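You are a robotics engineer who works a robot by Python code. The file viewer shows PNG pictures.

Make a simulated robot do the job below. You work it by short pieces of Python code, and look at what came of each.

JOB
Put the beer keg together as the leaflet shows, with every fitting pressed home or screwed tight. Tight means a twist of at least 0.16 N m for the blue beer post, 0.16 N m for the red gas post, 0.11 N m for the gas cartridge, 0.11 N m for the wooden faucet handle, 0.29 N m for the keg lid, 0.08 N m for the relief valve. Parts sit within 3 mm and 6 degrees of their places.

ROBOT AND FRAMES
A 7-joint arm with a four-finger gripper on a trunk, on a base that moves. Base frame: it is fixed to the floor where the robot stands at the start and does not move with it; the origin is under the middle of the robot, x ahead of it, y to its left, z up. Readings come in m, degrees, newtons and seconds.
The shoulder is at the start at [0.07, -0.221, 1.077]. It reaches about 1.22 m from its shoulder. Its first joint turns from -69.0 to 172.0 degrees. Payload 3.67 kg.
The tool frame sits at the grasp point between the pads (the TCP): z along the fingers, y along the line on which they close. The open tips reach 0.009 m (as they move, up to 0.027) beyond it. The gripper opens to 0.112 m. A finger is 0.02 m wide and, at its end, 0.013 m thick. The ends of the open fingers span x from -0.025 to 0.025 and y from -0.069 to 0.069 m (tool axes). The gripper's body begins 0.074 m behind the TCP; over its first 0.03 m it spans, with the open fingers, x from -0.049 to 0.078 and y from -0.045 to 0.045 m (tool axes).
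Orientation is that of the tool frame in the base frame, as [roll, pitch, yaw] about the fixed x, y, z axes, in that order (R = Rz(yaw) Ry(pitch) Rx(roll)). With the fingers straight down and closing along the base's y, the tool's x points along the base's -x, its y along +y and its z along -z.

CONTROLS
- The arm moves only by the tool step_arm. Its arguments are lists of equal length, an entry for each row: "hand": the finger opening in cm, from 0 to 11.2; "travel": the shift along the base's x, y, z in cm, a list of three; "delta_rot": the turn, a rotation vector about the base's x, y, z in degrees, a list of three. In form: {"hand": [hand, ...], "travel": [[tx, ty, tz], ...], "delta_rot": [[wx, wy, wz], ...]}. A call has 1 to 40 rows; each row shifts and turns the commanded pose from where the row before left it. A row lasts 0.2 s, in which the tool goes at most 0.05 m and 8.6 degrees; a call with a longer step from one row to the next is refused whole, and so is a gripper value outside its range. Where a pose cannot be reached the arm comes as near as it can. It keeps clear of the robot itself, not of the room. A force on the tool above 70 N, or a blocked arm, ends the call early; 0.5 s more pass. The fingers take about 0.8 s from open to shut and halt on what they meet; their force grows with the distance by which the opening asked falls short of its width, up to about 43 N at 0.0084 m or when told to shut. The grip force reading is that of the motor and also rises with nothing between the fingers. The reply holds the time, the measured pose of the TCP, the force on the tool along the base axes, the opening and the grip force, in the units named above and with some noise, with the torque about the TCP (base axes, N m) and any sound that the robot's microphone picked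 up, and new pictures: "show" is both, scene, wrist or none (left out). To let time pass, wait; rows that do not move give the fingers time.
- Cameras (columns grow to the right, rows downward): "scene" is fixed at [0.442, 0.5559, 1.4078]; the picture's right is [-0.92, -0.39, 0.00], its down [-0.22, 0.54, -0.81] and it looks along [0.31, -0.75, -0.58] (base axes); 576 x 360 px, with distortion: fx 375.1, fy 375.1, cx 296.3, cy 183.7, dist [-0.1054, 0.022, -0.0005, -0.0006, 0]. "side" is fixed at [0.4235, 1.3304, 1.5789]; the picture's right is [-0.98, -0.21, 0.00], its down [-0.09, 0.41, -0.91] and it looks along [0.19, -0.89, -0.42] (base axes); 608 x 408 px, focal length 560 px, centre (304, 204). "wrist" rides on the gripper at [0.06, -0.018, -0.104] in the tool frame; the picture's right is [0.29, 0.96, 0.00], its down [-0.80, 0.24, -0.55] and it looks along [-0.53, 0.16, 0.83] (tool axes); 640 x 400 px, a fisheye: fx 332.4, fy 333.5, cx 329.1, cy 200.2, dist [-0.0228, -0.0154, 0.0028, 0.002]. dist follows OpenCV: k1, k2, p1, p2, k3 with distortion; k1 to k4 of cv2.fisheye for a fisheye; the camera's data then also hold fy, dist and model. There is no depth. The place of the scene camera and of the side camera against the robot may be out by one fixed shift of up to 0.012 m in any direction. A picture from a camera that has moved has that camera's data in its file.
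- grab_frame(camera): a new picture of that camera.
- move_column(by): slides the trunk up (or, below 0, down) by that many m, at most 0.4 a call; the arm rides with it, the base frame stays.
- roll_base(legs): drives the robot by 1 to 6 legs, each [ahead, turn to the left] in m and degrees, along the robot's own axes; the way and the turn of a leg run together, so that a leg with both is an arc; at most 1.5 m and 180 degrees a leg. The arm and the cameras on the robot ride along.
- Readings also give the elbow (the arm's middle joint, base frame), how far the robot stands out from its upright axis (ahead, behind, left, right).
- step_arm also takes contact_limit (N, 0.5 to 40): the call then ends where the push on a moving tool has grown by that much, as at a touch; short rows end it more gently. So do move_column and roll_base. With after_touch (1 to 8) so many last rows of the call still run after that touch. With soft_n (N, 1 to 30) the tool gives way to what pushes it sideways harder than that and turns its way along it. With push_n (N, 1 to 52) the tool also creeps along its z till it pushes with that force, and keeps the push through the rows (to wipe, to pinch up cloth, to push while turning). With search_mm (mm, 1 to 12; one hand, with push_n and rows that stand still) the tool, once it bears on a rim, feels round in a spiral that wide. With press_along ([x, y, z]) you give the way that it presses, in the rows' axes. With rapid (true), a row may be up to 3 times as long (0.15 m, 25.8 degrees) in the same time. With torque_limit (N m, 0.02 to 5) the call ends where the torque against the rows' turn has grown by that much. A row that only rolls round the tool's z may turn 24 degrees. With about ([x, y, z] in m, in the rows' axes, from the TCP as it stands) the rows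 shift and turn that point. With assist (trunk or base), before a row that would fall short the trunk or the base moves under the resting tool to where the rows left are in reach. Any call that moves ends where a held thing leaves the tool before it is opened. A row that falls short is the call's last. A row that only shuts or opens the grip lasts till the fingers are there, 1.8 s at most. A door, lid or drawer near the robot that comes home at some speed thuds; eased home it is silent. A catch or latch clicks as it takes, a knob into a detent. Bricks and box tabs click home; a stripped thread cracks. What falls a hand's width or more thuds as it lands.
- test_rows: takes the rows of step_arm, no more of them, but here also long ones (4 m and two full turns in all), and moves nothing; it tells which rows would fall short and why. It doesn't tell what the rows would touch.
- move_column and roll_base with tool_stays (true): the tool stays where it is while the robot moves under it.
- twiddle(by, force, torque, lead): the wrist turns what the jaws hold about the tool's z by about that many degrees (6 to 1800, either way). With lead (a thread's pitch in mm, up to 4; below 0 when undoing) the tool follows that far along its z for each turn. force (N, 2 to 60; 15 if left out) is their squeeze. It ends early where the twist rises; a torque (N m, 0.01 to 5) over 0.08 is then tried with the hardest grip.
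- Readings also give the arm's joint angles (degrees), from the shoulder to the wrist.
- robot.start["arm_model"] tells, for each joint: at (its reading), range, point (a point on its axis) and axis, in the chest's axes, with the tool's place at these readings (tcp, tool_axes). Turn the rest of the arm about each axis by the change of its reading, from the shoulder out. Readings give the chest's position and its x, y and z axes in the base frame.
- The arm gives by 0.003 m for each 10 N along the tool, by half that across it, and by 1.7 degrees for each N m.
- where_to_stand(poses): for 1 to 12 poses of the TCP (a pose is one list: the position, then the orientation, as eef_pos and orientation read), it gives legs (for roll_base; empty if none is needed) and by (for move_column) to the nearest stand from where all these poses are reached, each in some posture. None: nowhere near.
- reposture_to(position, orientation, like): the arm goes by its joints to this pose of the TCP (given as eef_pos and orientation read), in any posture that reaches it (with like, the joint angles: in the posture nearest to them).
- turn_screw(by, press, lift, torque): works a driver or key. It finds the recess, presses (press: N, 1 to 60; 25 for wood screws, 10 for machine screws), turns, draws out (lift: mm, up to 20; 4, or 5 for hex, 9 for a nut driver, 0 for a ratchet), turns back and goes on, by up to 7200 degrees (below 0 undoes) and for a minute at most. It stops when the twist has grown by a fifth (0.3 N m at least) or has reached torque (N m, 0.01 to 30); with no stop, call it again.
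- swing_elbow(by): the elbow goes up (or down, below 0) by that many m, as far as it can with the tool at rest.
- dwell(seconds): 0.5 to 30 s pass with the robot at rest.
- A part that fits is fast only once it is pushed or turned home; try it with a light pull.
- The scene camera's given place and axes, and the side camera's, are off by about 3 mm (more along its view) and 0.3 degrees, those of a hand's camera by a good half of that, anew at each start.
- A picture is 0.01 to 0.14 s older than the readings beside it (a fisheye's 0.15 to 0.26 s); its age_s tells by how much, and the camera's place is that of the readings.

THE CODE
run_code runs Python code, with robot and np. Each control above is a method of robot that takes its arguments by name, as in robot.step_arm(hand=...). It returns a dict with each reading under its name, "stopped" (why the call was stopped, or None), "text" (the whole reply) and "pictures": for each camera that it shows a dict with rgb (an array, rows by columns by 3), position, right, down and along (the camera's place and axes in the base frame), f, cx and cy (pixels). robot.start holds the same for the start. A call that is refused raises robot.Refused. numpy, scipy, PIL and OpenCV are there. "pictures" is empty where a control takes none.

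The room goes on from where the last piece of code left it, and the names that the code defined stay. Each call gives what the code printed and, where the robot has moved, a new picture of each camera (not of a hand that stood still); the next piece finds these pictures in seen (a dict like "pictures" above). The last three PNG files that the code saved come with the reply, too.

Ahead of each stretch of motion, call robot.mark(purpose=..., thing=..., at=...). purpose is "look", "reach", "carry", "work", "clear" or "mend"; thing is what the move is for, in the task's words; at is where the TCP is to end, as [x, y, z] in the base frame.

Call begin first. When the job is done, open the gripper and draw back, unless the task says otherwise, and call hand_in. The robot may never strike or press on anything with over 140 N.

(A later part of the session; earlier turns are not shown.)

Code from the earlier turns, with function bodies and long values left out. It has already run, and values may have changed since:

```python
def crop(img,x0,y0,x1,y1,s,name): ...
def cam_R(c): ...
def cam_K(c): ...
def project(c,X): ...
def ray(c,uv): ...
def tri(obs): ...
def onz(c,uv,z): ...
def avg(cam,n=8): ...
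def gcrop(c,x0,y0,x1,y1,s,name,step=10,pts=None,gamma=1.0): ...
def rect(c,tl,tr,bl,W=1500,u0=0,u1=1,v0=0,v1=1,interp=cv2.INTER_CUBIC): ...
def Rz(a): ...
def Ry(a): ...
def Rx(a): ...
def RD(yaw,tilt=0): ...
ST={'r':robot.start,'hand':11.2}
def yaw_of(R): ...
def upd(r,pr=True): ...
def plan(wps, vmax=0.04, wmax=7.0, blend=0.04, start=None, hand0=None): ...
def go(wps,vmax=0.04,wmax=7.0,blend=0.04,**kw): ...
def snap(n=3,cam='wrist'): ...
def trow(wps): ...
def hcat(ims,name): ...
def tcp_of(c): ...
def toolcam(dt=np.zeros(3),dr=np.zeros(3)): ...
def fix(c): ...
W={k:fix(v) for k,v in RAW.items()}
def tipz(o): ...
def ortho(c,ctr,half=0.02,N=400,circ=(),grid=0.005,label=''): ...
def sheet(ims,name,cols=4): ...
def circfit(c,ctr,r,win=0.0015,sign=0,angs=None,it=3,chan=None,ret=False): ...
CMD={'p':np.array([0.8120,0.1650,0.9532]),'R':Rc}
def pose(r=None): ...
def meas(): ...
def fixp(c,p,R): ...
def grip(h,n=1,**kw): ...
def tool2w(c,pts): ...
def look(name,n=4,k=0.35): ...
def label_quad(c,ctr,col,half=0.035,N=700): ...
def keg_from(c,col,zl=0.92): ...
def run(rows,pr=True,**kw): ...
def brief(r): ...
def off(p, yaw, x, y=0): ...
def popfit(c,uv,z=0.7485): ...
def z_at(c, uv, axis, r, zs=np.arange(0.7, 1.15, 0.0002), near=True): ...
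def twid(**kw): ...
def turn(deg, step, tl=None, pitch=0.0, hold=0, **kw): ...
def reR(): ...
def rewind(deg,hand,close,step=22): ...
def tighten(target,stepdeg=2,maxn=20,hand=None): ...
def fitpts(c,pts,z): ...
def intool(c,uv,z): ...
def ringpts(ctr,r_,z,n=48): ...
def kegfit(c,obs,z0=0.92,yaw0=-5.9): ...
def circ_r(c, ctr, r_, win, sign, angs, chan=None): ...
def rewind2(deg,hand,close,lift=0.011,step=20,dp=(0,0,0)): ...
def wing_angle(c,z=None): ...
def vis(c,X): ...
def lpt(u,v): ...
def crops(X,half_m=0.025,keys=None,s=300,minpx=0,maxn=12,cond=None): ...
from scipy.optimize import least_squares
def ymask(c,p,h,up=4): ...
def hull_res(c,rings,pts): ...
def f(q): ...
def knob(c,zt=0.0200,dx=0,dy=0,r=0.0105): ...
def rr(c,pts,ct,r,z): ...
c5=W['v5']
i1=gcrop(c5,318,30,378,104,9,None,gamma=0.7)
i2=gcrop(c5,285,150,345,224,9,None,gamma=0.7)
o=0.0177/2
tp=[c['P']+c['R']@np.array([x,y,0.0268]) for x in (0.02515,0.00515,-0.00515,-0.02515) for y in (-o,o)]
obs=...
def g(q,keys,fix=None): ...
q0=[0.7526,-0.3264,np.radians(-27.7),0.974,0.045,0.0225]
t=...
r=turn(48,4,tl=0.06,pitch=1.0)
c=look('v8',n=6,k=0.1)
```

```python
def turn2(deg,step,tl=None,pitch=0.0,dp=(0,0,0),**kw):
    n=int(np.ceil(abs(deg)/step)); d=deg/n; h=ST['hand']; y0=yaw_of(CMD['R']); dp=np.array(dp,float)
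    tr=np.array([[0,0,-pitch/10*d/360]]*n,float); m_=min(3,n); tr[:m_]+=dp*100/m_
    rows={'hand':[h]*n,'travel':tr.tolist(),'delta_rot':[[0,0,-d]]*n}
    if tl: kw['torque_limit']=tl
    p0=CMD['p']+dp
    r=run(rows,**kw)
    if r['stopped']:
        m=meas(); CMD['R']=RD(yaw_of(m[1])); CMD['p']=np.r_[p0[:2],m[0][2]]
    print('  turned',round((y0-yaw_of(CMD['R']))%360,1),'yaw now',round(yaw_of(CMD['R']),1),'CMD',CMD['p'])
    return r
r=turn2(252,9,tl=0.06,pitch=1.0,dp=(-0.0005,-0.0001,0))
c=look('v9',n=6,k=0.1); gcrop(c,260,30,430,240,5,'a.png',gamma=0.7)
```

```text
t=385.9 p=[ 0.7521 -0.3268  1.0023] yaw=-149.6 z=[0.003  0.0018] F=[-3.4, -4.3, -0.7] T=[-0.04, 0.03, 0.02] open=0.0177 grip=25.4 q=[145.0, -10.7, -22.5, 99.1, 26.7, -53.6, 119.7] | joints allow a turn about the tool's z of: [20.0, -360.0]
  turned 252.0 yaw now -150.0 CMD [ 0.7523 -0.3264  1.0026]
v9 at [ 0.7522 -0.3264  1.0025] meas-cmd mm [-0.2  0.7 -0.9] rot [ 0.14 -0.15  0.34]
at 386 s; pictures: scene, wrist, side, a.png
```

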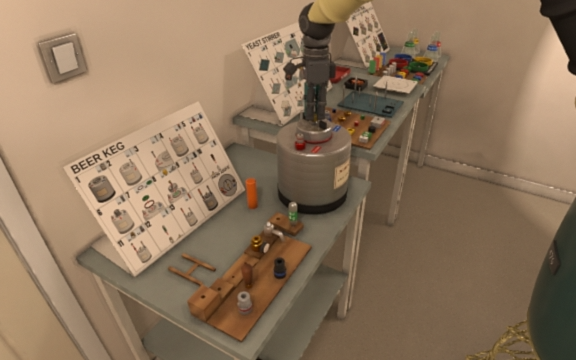

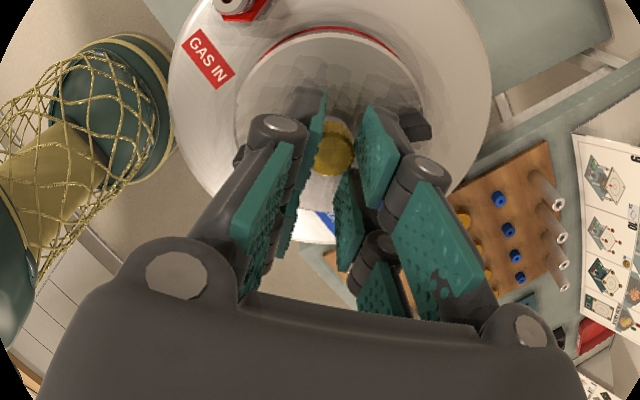

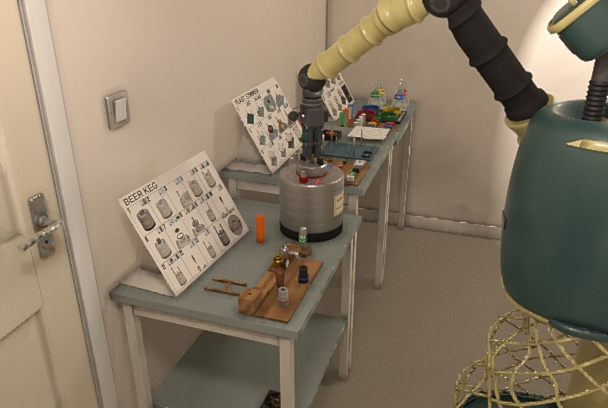

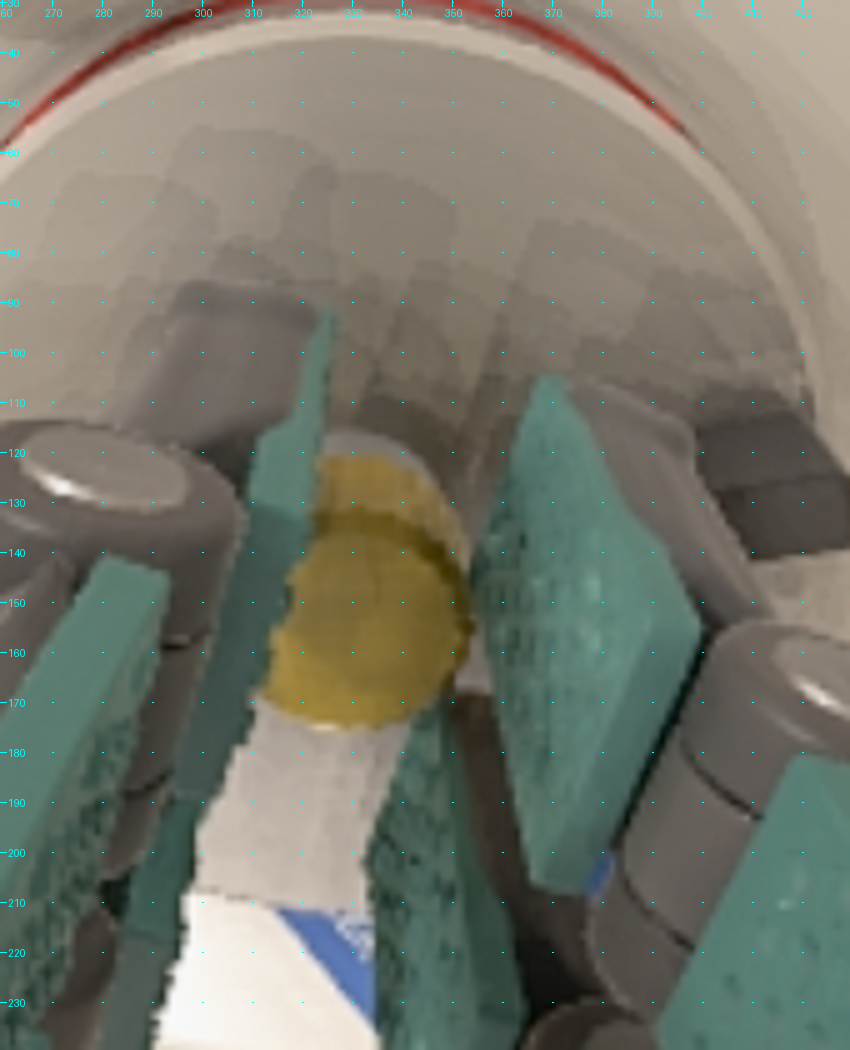

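```python
dp=np.array([0.7520,-0.3267,1.0032])-CMD['p']
rewind2(300,2.4,1.1,lift=0.003,step=21,dp=dp)
print(CMD['p'])
if ST['r']['opening']>0.016:
    r=turn2(300,9,tl=0.06,pitch=1.1)
c=look('v10',n=6,k=0.0); gcrop(c,260,30,430,240,5,'a.png',gamma=0.7)
```

```text
t=391.9 p=[ 0.7519 -0.327   1.004 ] yaw=150.6 z=[-0.0007  0.0024] F=[-1.3, 1.4, 0.5] T=[0.06, 0.03, 0.0] open=0.0177 grip=25.2 q=[139.8, 41.8, 34.1, 98.9, -56.1, -70.5, -117.4] | joints allow a turn about the tool's z of: [320.0, -60.0]
[ 0.752  -0.3267  1.0032]
t=399.1 p=[ 0.7529 -0.3274  1.0023] yaw=-149.5 z=[-0.0027  0.0045] F=[-0.2, -2.3, -0.4] T=[-0.06, -0.04, 0.01] open=0.0177 grip=24.7 q=[145.1, -10.4, -22.2, 99.1, 26.2, -53.6, 120.0] | joints allow a turn about the tool's z of: [20.0, -360.0]
  turned 300.0 yaw now -150.0 CMD [ 0.752  -0.3267  1.0023]
v10 at [ 0.752  -0.3267  1.0023] meas-cmd mm [0.7 0.1 0.4] rot [0.22 0.09 0.42]
at 399 s; pictures: scene, wrist, side, a.png
```

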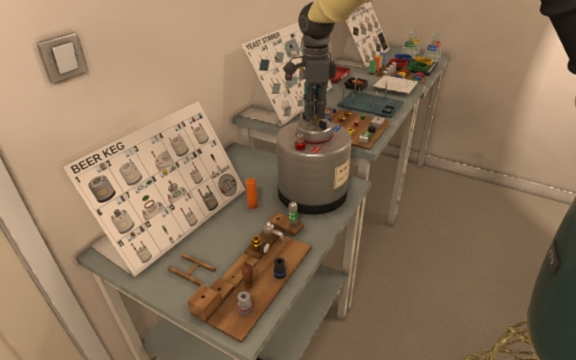

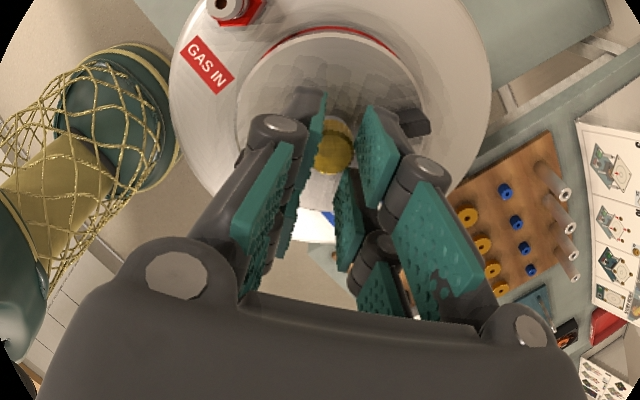

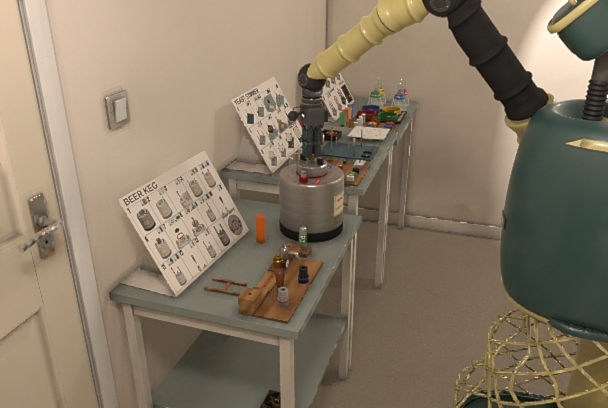

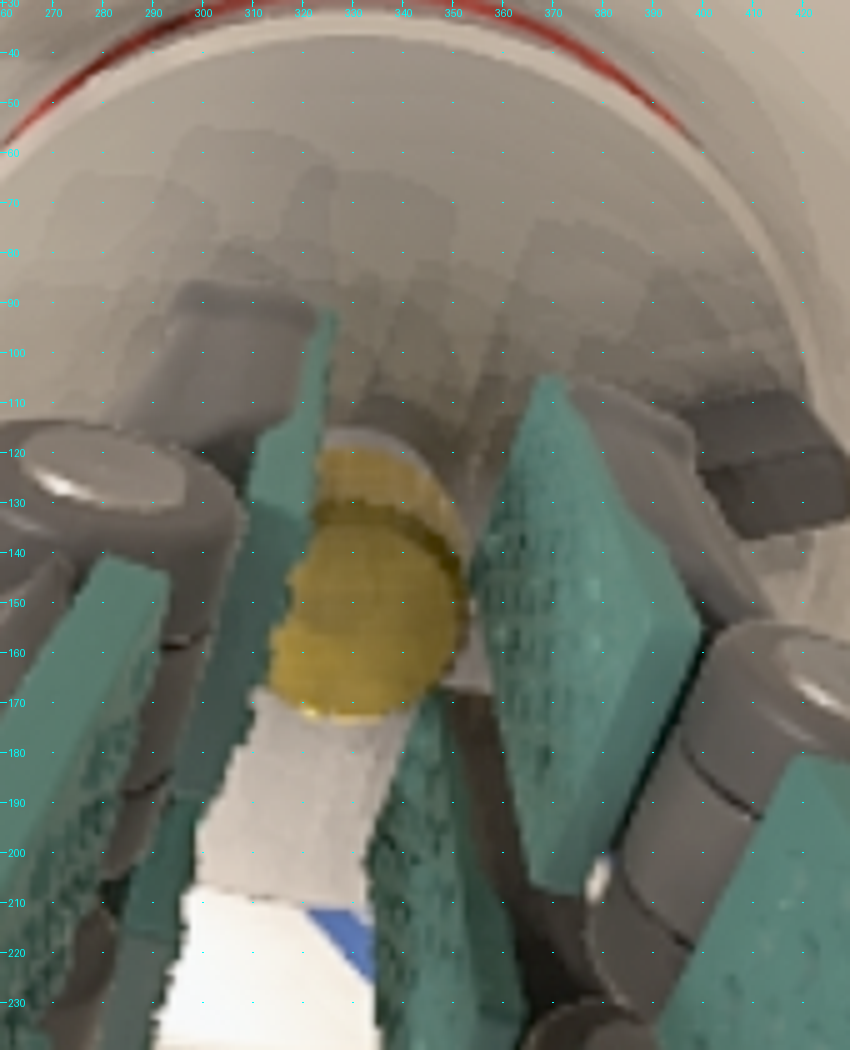

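```python
dp=np.array([0.7520,-0.3268,1.0028])-CMD['p']
rewind2(200,2.4,1.1,lift=0.003,step=21,dp=dp)
print(CMD['p'])
if ST['r']['opening']>0.016:
    r=turn2(200,6,tl=0.06,pitch=1.0)
c=look('v11',n=6,k=0.0); gcrop(c,260,30,430,240,5,'a.png',gamma=0.7)
```

```text
t=403.0 p=[ 0.7528 -0.3266  1.0067] yaw=50.6 z=[-0.0011 -0.0013] F=[-1.4, -0.5, 2.6] T=[0.04, -0.02, 0.02] open=0.0104 grip=0.1 q=[147.5, 28.5, 16.1, 99.0, -38.8, -59.1, -29.0] | joints allow a turn about the tool's z of: [220.0, -160.0]
[ 0.752  -0.3268  1.0028]
v11 at [ 0.752  -0.3268  1.0028] meas-cmd mm [0.1 0.3 3.8] rot [-0.12  0.12  0.63]
at 403 s; pictures: scene, wrist, side, a.png
```

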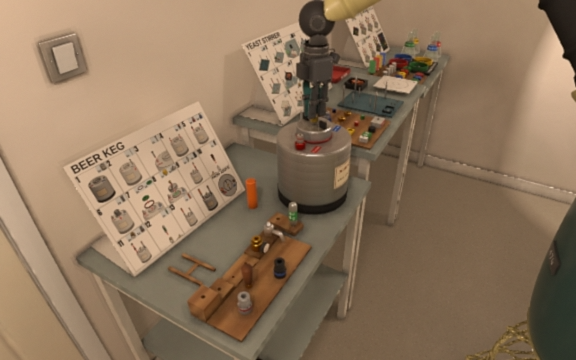

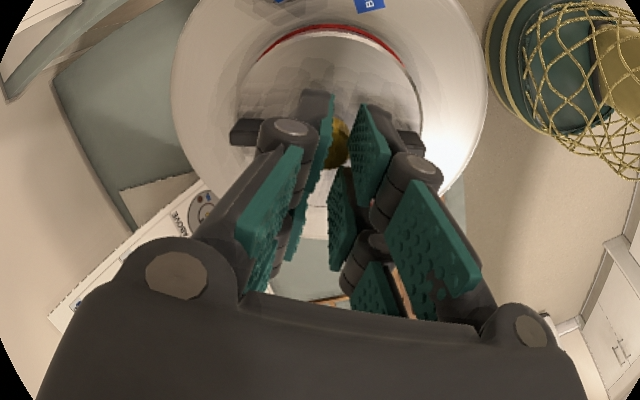

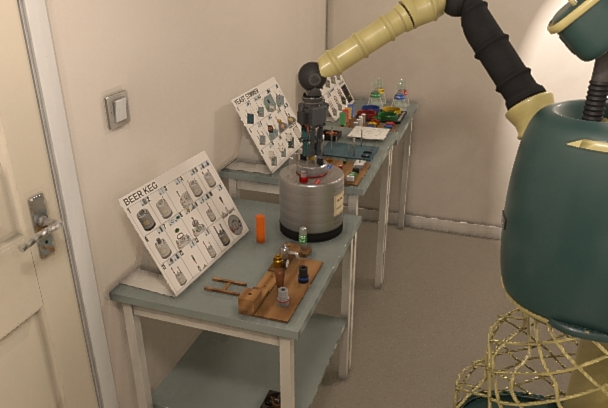

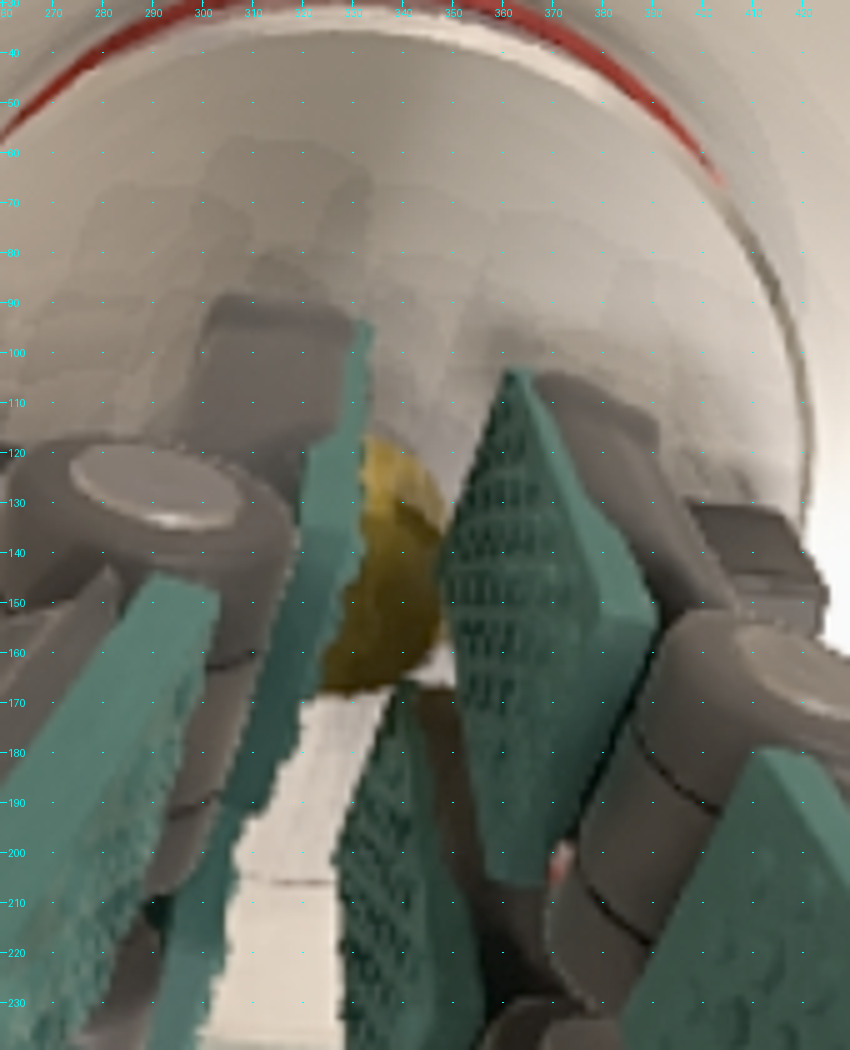

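```python
robot.mark(purpose="mend",thing="relief valve",at=[0.752,-0.3268,1.0022])
run({'hand':[2.3,2.3,2.3],'travel':[[0,0,0],[0,0,-0.06],[0,0,0]],'delta_rot':[[0,0,0]]*3})
m=meas(); print(m[0])
c=look('v12',n=6,k=0.0); gcrop(c,260,30,430,240,5,'a.png',gamma=0.7)
for k in ['v7','v8','v9','v10','v11','v12']:
    cc=W[k]; a=yaw_of(cc['R']); print(k,cc['P'],circfit(cc,(0.7526,-0.3264,0.9535),0.0481,win=0.0012,angs=np.arange(-60,60,3)+a+180,sign=0))
```

```text
t=404.1 p=[ 0.752  -0.3267  1.0052] yaw=50.6 z=[-0.0011 -0.0013] F=[0.2, 0.3, -0.4] T=[0.0, 0.0, 0.01] open=0.0224 grip=0.0 q=[147.5, 28.5, 16.0, 99.1, -38.8, -58.9, -28.9] | joints allow a turn about the tool's z of: [220.0, -160.0]
[ 0.7518 -0.3263  1.0053]
v12 at [ 0.752  -0.3268  1.0022] meas-cmd mm [-0.2  0.5  3.1] rot [-0.12  0.15  0.59]
v7 [ 0.7523 -0.3264  1.0018] (array([ 0.7528, -0.3264,  0.9535]), np.float64(0.048820493416940634), 0.11323468314694551, 35)
v8 [ 0.7528 -0.3263  1.0033] (array([ 0.7529, -0.3268,  0.9535]), np.float64(0.04874650545499514), 0.11733989858497829, 38)
v9 [ 0.7522 -0.3264  1.0025] (array([ 0.7526, -0.3261,  0.9535]), np.float64(0.048657853856962426), 0.07562501217385498, 33)
v10 [ 0.752  -0.3267  1.0023] (array([ 0.7526, -0.326 ,  0.9535]), np.float64(0.04826554681337072), 0.06069684706973971, 35)
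v11 [ 0.752  -0.3268  1.0028] (array([ 0.7553, -0.3257,  0.9535]), np.float64(0.049944145200912234), 0.23448922275028442, 34)
v12 [ 0.752  -0.3268  1.0022] (array([ 0.7546, -0.3261,  0.9535]), np.float64(0.04917366327199924), 0.1651153484034211, 34)
at 404 s; pictures: scene, wrist, side, a.png
```

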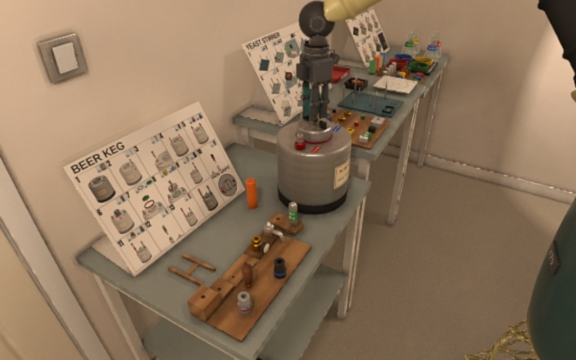

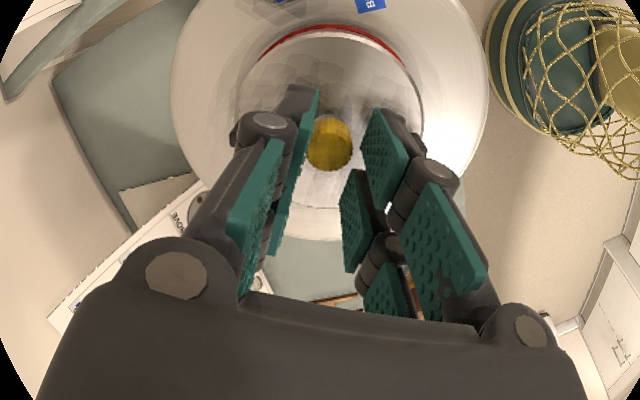

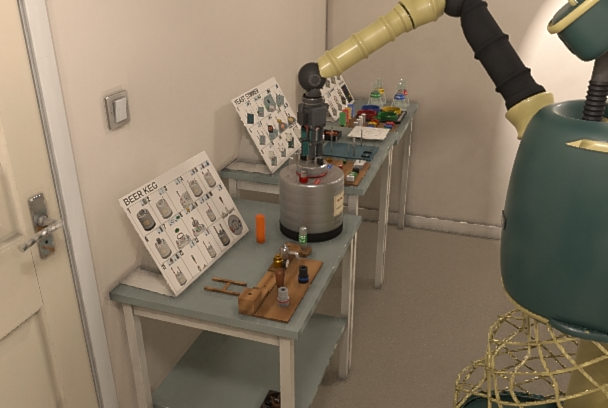

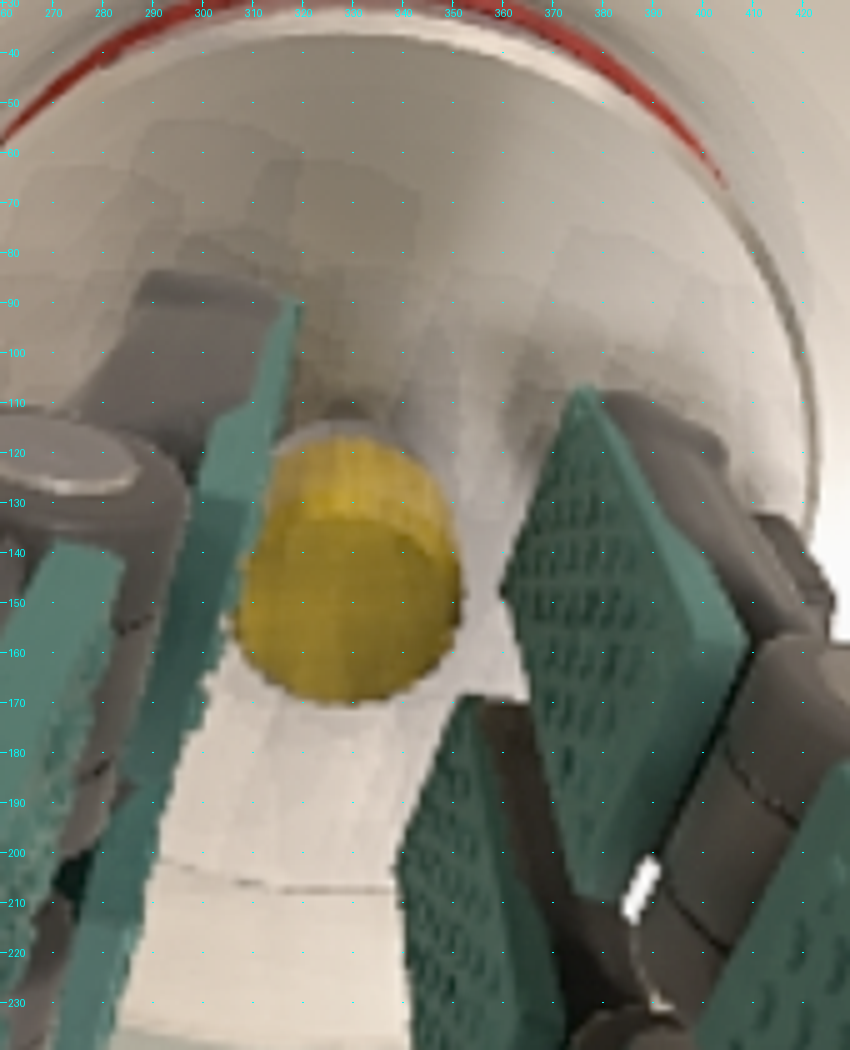

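```python
print(ST['r']['text'])
CMD['p'][2]=1.0048
run({'hand':[2.3,2.3],'travel':[[0,0,-0.25],[0,0,0]],'delta_rot':[[0,0,0]]*2})
c=look('v13',n=6,k=0.0); gcrop(c,260,30,430,240,5,'a.png',gamma=0.7)
def lidfit(cc):
    a=yaw_of(cc['R'])+180
    return circfit(cc,(0.7526,-0.3264,0.9535),0.0485,win=0.0015,angs=np.r_[np.arange(-60,60,4),np.arange(174,187,1)]+a,sign=0)
for k in ['v7','v8','v9','v10','v11','v12','v13']: print(k,W[k]['P'],lidfit(W[k]))
```

```text
time: 404.1
eef_pos: [0.752, -0.3267, 1.0052]
orientation: [-180.0, -0.1, -129.4]
wrist_force: [0.2, 0.3, -0.4]
torque: [0.0, 0.0, 0.01]
opening: 0.0224
grip_force: 0.0
joint angles: [147.5, 28.5, 16.0, 99.1, -38.8, -58.9, -28.9]
elbow: [0.3471, -0.4625, 1.4501]
joints allow a turn about the tool's z of: [220.0, -160.0]
trunk travel left (down, up): [-0.529, 0.311]
robot x, y, heading: [0.0045, -0.0016, -0.0]
stands out: [0.816, 0.28, 0.3, 0.552]
chest position: [0.0006, -0.0008, 1.0803]
chest axes: [[1.0, 0.0, -0.0002], [0.0, 1.0, 0.0005], [0.0002, -0.0005, 1.0]]
t=404.6 p=[ 0.7509 -0.3273  1.003 ] yaw=50.6 z=[-0.0011 -0.0013] F=[-0.1, -0.3, -0.7] T=[-0.02, 0.02, 0.03] open=0.0224 grip=0.0 q=[147.3, 28.6, 16.0, 99.2, -38.9, -58.7, -29.0] | joints allow a turn about the tool's z of: [220.0, -160.0]
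v13 at [ 0.752  -0.3268  1.0023] meas-cmd mm [-0.6 -0.4  0.7] rot [-0.08  0.07  0.55]
v7 [ 0.7523 -0.3264  1.0018] (array([ 0.7526, -0.3264,  0.9535]), np.float64(0.04890047117291717), 0.14493480284310384, 34)
v8 [ 0.7528 -0.3263  1.0033] (array([ 0.7529, -0.3269,  0.9535]), np.float64(0.04864239434044731), 0.145736776786122, 39)
v9 [ 0.7522 -0.3264  1.0025] (array([ 0.7524, -0.3261,  0.9535]), np.float64(0.04881657978746505), 0.1433893290830393, 39)
v10 [ 0.752  -0.3267  1.0023] (array([ 0.7524, -0.3261,  0.9535]), np.float64(0.04845542381282741), 0.09462342407930147, 39)
v11 [ 0.752  -0.3268  1.0028] (array([ 0.752 , -0.3292,  0.9535]), np.float64(0.047397592618504965), 0.10547694049642398, 32)
v12 [ 0.752  -0.3268  1.0022] (array([ 0.7553, -0.3256,  0.9535]), np.float64(0.050099715627869225), 0.37105057928588436, 28)
v13 [ 0.752  -0.3268  1.0023] (array([ 0.7553, -0.3255,  0.9535]), np.float64(0.05000504476472839), 0.2081004843359699, 28)
at 405 s; pictures: scene, wrist, side, a.png
```

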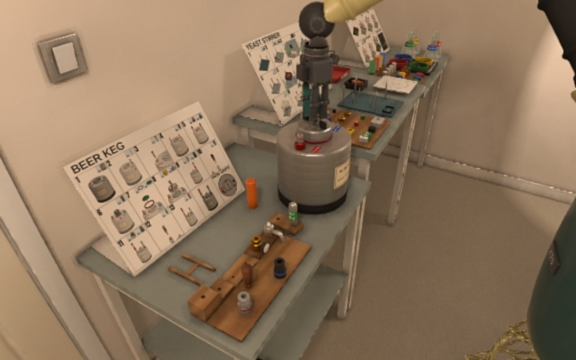

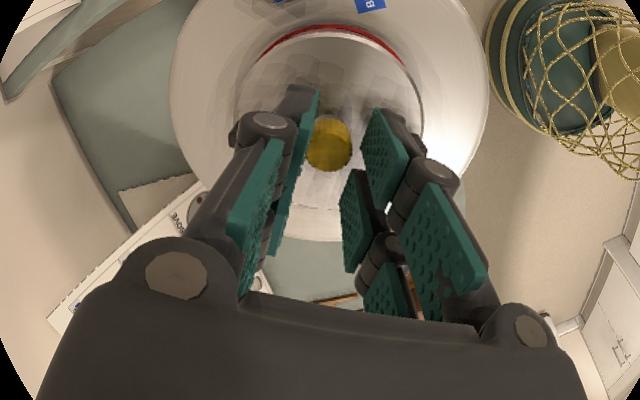

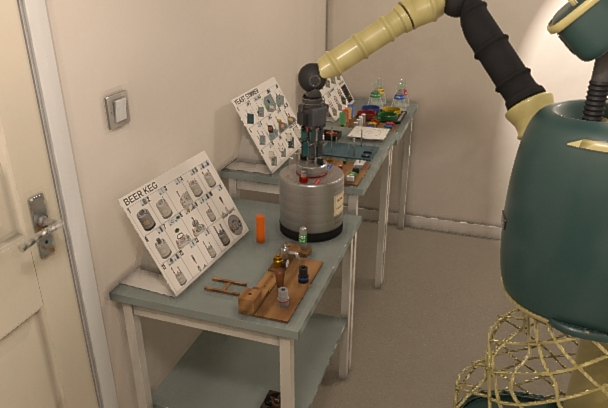

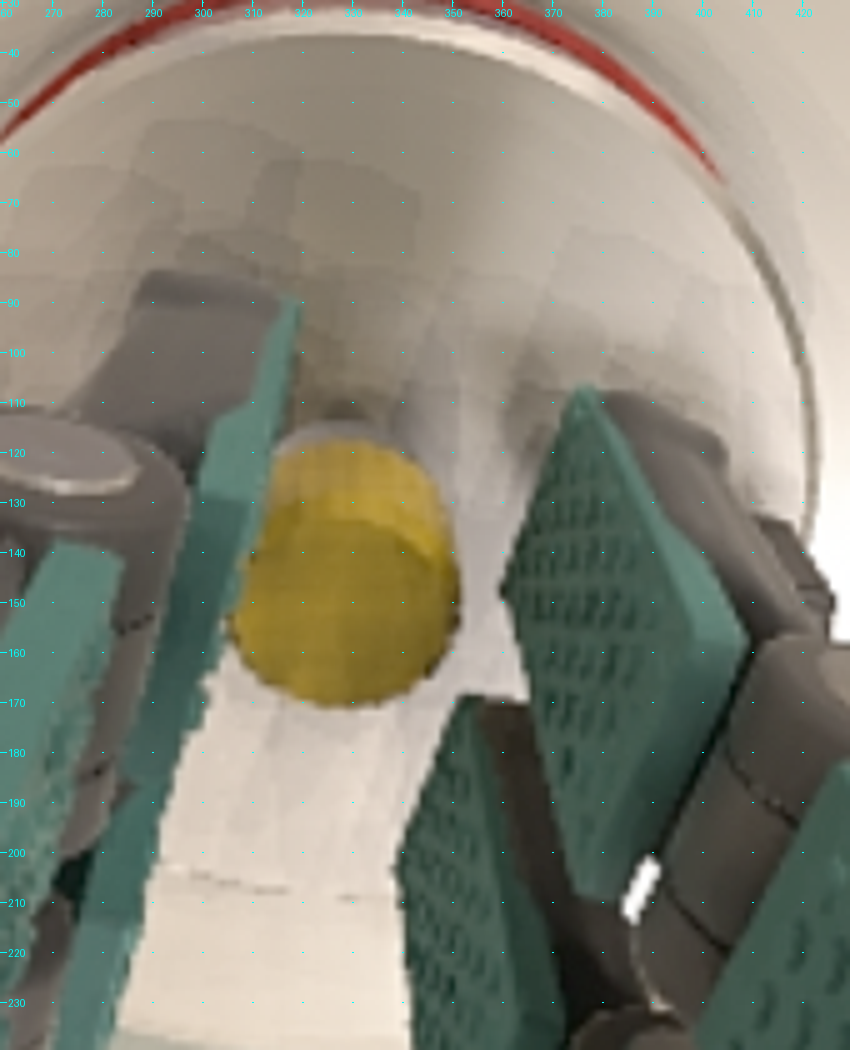

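```python
def settle(s=0.5):
    r=robot.dwell(seconds=s); upd(r); return r
settle()
c=look('v14',n=6,k=0.0); 
hcat([gcrop(W[k],295,100,370,225,7,None,gamma=0.7) for k in ['v10','v14']],'a.png')
```

```text
t=405.1 p=[ 0.7507 -0.3272  1.0032] yaw=50.6 z=[-0.0011 -0.0013] F=[-0.8, 0.7, -0.5] T=[-0.02, -0.03, 0.0] open=0.0224 grip=0.0 q=[147.3, 28.6, 16.0, 99.2, -38.9, -58.7, -28.9] | mean force: [0.14, 0.1, 0.13]
v14 at [ 0.752  -0.3268  1.0023] meas-cmd mm [-0.7 -0.3  0.9] rot [-0.08  0.06  0.55]
at 405 s; pictures: scene, wrist, side, a.png
```

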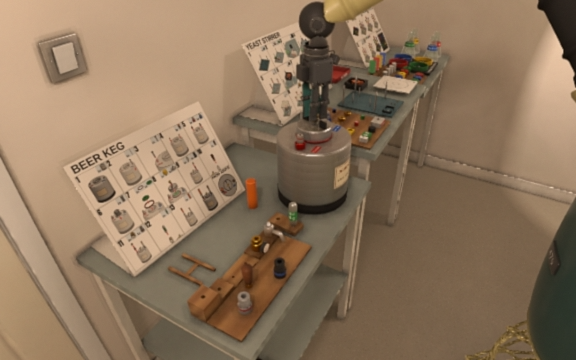

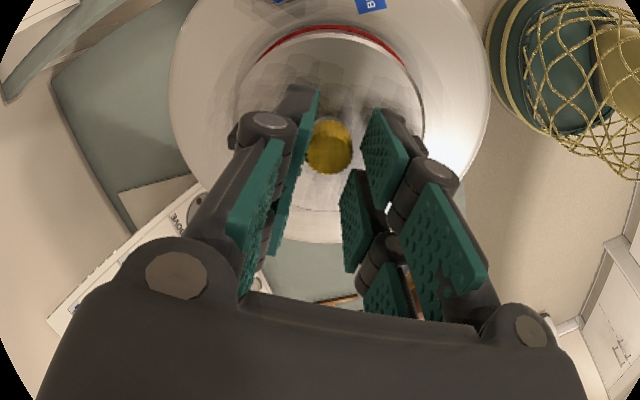

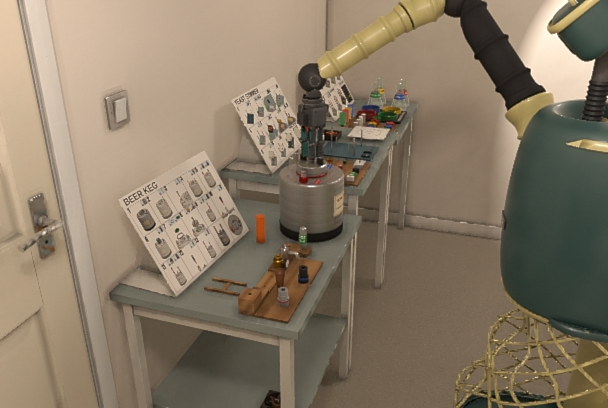

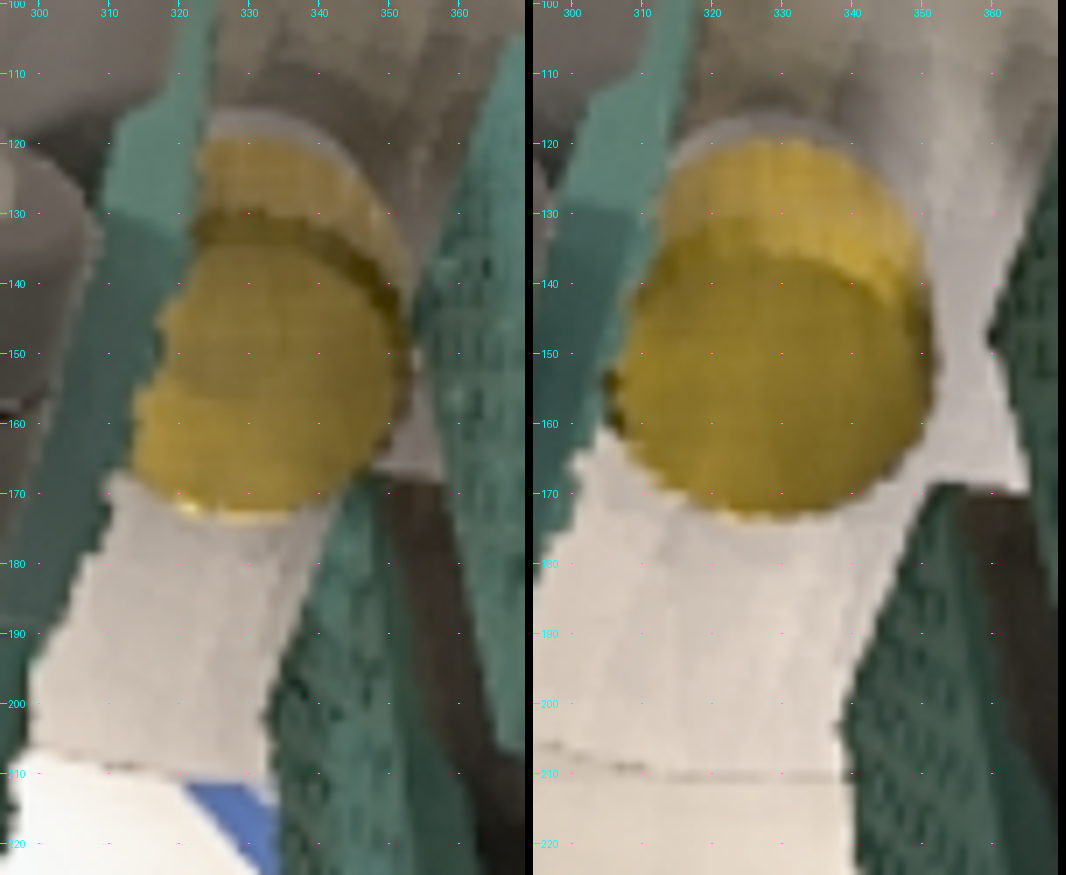

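```python
robot.mark(purpose="work",thing="relief valve",at=[0.7523,-0.3270,1.002])
r=run({'hand':[1.1,1.1],'travel':[[0.03,-0.025,0],[0,0,0]],'delta_rot':[[0,0,0]]*2})
if r['opening']>0.016:
    r=turn2(200,5,tl=0.06,pitch=1.0)
c=look('v15',n=6,k=0.0); gcrop(c,230,30,440,240,5,'a.png',gamma=0.7)
```

```text
t=406.2 p=[ 0.7514 -0.3273  1.003 ] yaw=50.8 z=[-0.003   0.0047] F=[-0.9, 1.0, 0.4] T=[0.05, -0.02, 0.02] open=0.0174 grip=25.8 q=[147.2, 28.6, 16.0, 99.0, -38.8, -58.8, -29.1] | joints allow a turn about the tool's z of: [220.0, -160.0]
t=414.8 p=[ 0.752  -0.327   1.0023] yaw=-149.2 z=[0.0021 0.0033] F=[2.6, 1.6, 0.2] T=[-0.03, 0.03, -0.01] open=0.0174 grip=25.0 q=[145.2, -10.3, -22.1, 99.2, 26.3, -53.3, 119.6] | joints allow a turn about the tool's z of: [20.0, -360.0]
  turned 200.0 yaw now -150.0 CMD [ 0.7523 -0.327   1.0017]
v15 at [ 0.7523 -0.327   1.0017] meas-cmd mm [-0.4  0.4  0.7] rot [ 0.2  -0.2   0.82]
at 415 s; pictures: scene, wrist, side, a.png
```

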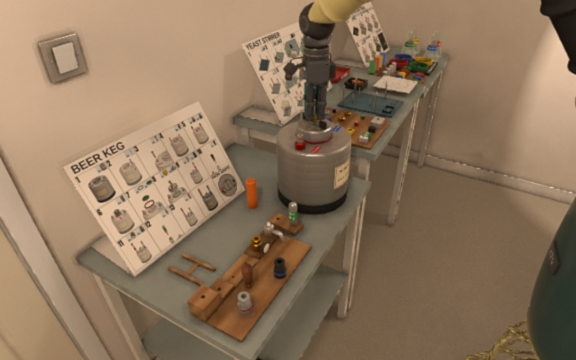

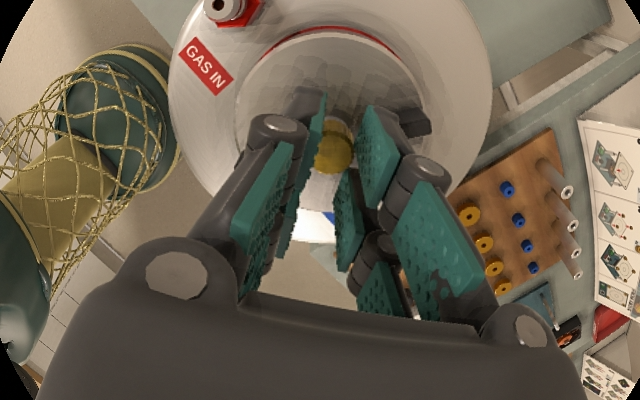

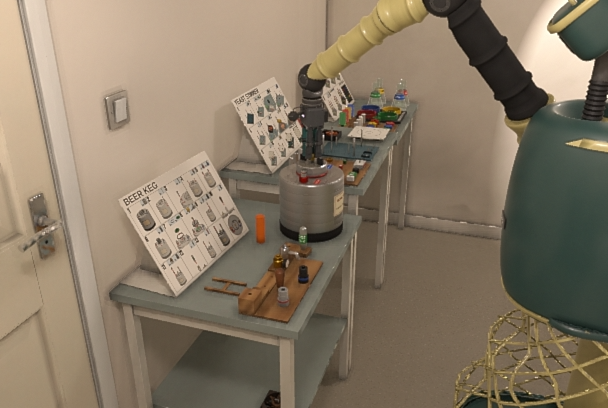

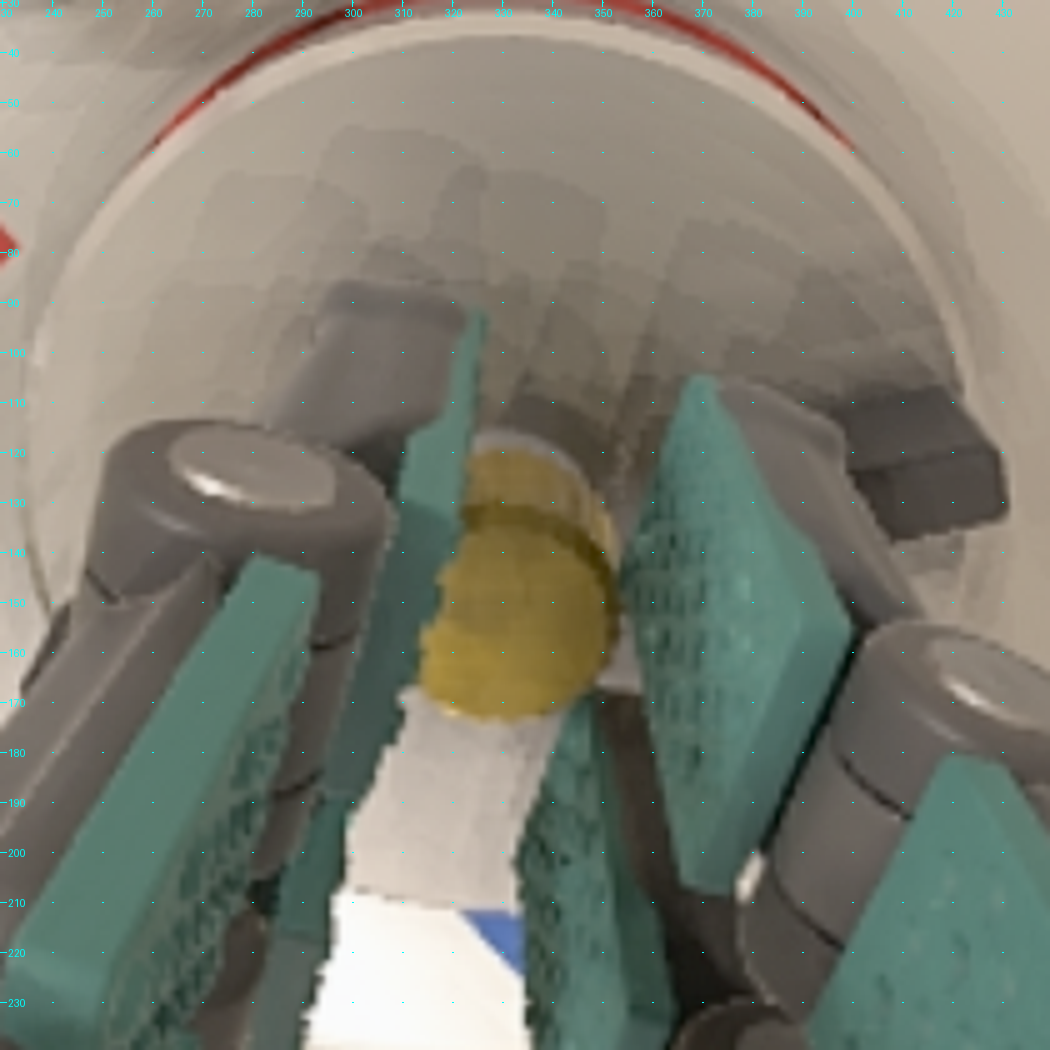

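```python
def rewind3(deg,hand,lift=0.0,step=21,dp=(0,0,0)):
    n=int(np.ceil(deg/step))+1; w=np.ones(n); w[0]=w[-1]=0.5; w=w/w.sum(); dp=np.array(dp,float)
    tr=np.zeros((n,3)); tr[0,2]+=lift*100; tr[-2]+=(dp*100-[0,0,lift*100])/2; tr[-1]+=(dp*100-[0,0,lift*100])/2
    rows={'hand':[hand]*(n+1),'travel':[[0,0,0]]+tr.tolist(),'delta_rot':[[0,0,0]]+[[0,0,deg*k] for k in w]}
    return run(rows)
dp=np.array([0.7522,-0.3268,1.0025])-CMD['p']
rewind3(325,2.4,lift=0.002,dp=dp)
print(CMD['p'],meas()[0])
r=grip(1.1)
if r['opening']>0.016:
    r=turn2(325,8,tl=0.06,pitch=1.0)
c=look('v16',n=6,k=0.0); gcrop(c,230,30,440,240,5,'a.png',gamma=0.7)
```

```text
Traceback (most recent call last):
  File "code116", line 7, in <module>
    rewind3(325,2.4,lift=0.002,dp=dp)
    ~~~~~~~^^^^^^^^^^^^^^^^^^^^^^^^^^
  File "code116", line 5, in rewind3
    return run(rows)
  File "code24", line 14, in run
    r=robot.step_arm(**sub,**kw); ST['hand']=sub['hand'][-1]
Refused: row 2 steps farther than a row can; nothing moved
at 415 s; pictures: scene, wrist, side
```

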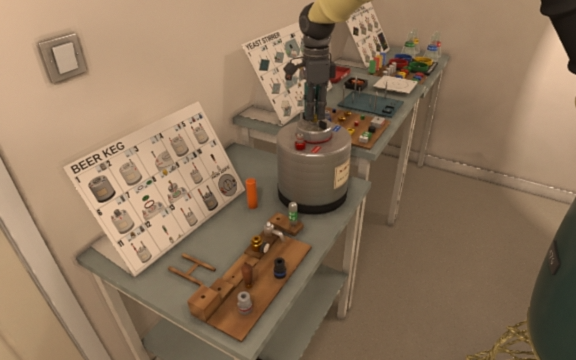

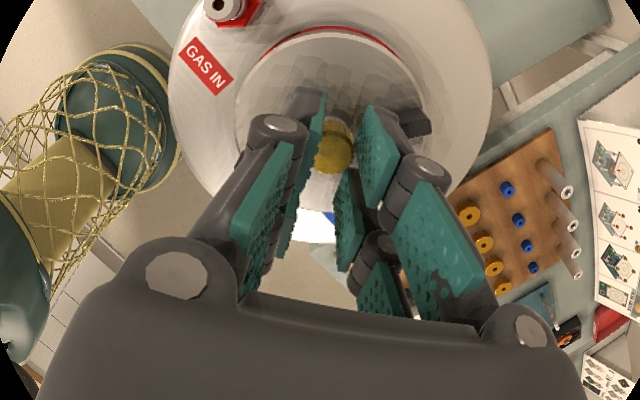

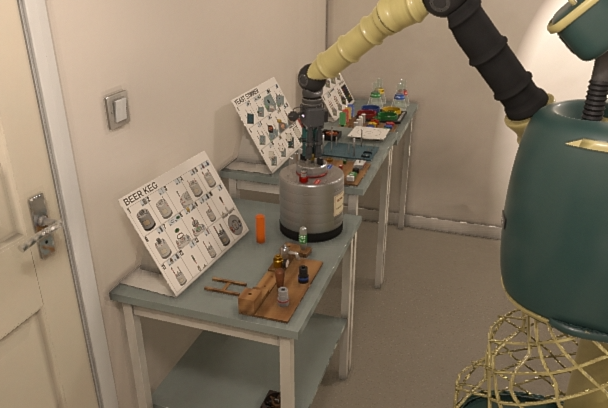

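```python
def rewind3(deg,hand,lift=0.0,step=22,dp=(0,0,0)):
    mid=deg-4-8-4; n=int(np.ceil(mid/step)); dp=np.array(dp,float); dn=((dp*100-[0,0,lift*100])/2).tolist()
    rots=[0,4]+[mid/n]*n+[8,4]; tr=[[0,0,0],[0,0,lift*100]]+[[0,0,0]]*n+[dn,dn]
    return run({'hand':[hand]*len(rots),'travel':tr,'delta_rot':[[0,0,a] for a in rots]})
dp=np.array([0.7522,-0.3268,1.0025])-CMD['p']
rewind3(325,2.4,lift=0.002,dp=dp)
print(CMD['p'],meas()[0])
r=grip(1.1)
if r['opening']>0.016:
    r=turn2(325,8.2,tl=0.06,pitch=1.0)
c=look('v16',n=6,k=0.0); gcrop(c,230,30,440,240,5,'a.png',gamma=0.7)
```

```text
t=419.3 p=[ 0.7525 -0.3266  1.0047] yaw=175.9 z=[-0.0001 -0.0017] F=[-0.8, -0.1, 0.6] T=[-0.02, -0.01, 0.02] open=0.0237 grip=0.1 q=[137.1, 44.3, 38.7, 99.1, -59.6, -73.1, -140.8] | joints allow a turn about the tool's z of: [350.0, -30.0]
[ 0.7522 -0.3268  1.0025] [ 0.7527 -0.326   1.0041]
t=420.0 p=[ 0.7523 -0.3267  1.0042] yaw=175.4 z=[-0. -0.] F=[0.0, -1.1, 2.1] T=[-0.04, -0.04, 0.02] open=0.0173 grip=25.4 q=[137.2, 44.3, 38.6, 99.1, -59.5, -73.0, -140.2] | mean force: [0.48, -0.83, 0.47] | joints allow a turn about the tool's z of: [350.0, -30.0]
t=422.3 p=[ 0.7525 -0.3276  1.0062] yaw=110.5 z=[0.002  0.0045] F=[0.6, 0.5, 2.6] T=[0.01, -0.06, -0.01] open=0.0104 grip=0.1 q=[143.2, 37.7, 27.4, 99.0, -50.6, -66.2, -80.9] | joints allow a turn about the tool's z of: [280.0, -100.0] | stopped in row 10: the held thing left the tool; the commanded pose is now the measured one
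  rebased [ 0.7525 -0.3276  1.0063] meas [ 0.7525 -0.3276  1.0063]
  turned 64.5 yaw now 110.5 CMD [ 0.7522 -0.3268  1.0063]
v16 at [ 0.7522 -0.3268  1.0063] meas-cmd mm [ 0.3 -0.8  0. ] rot [ 0.28 -0.13  0.  ]
at 422 s; pictures: scene, wrist, side, a.png
```

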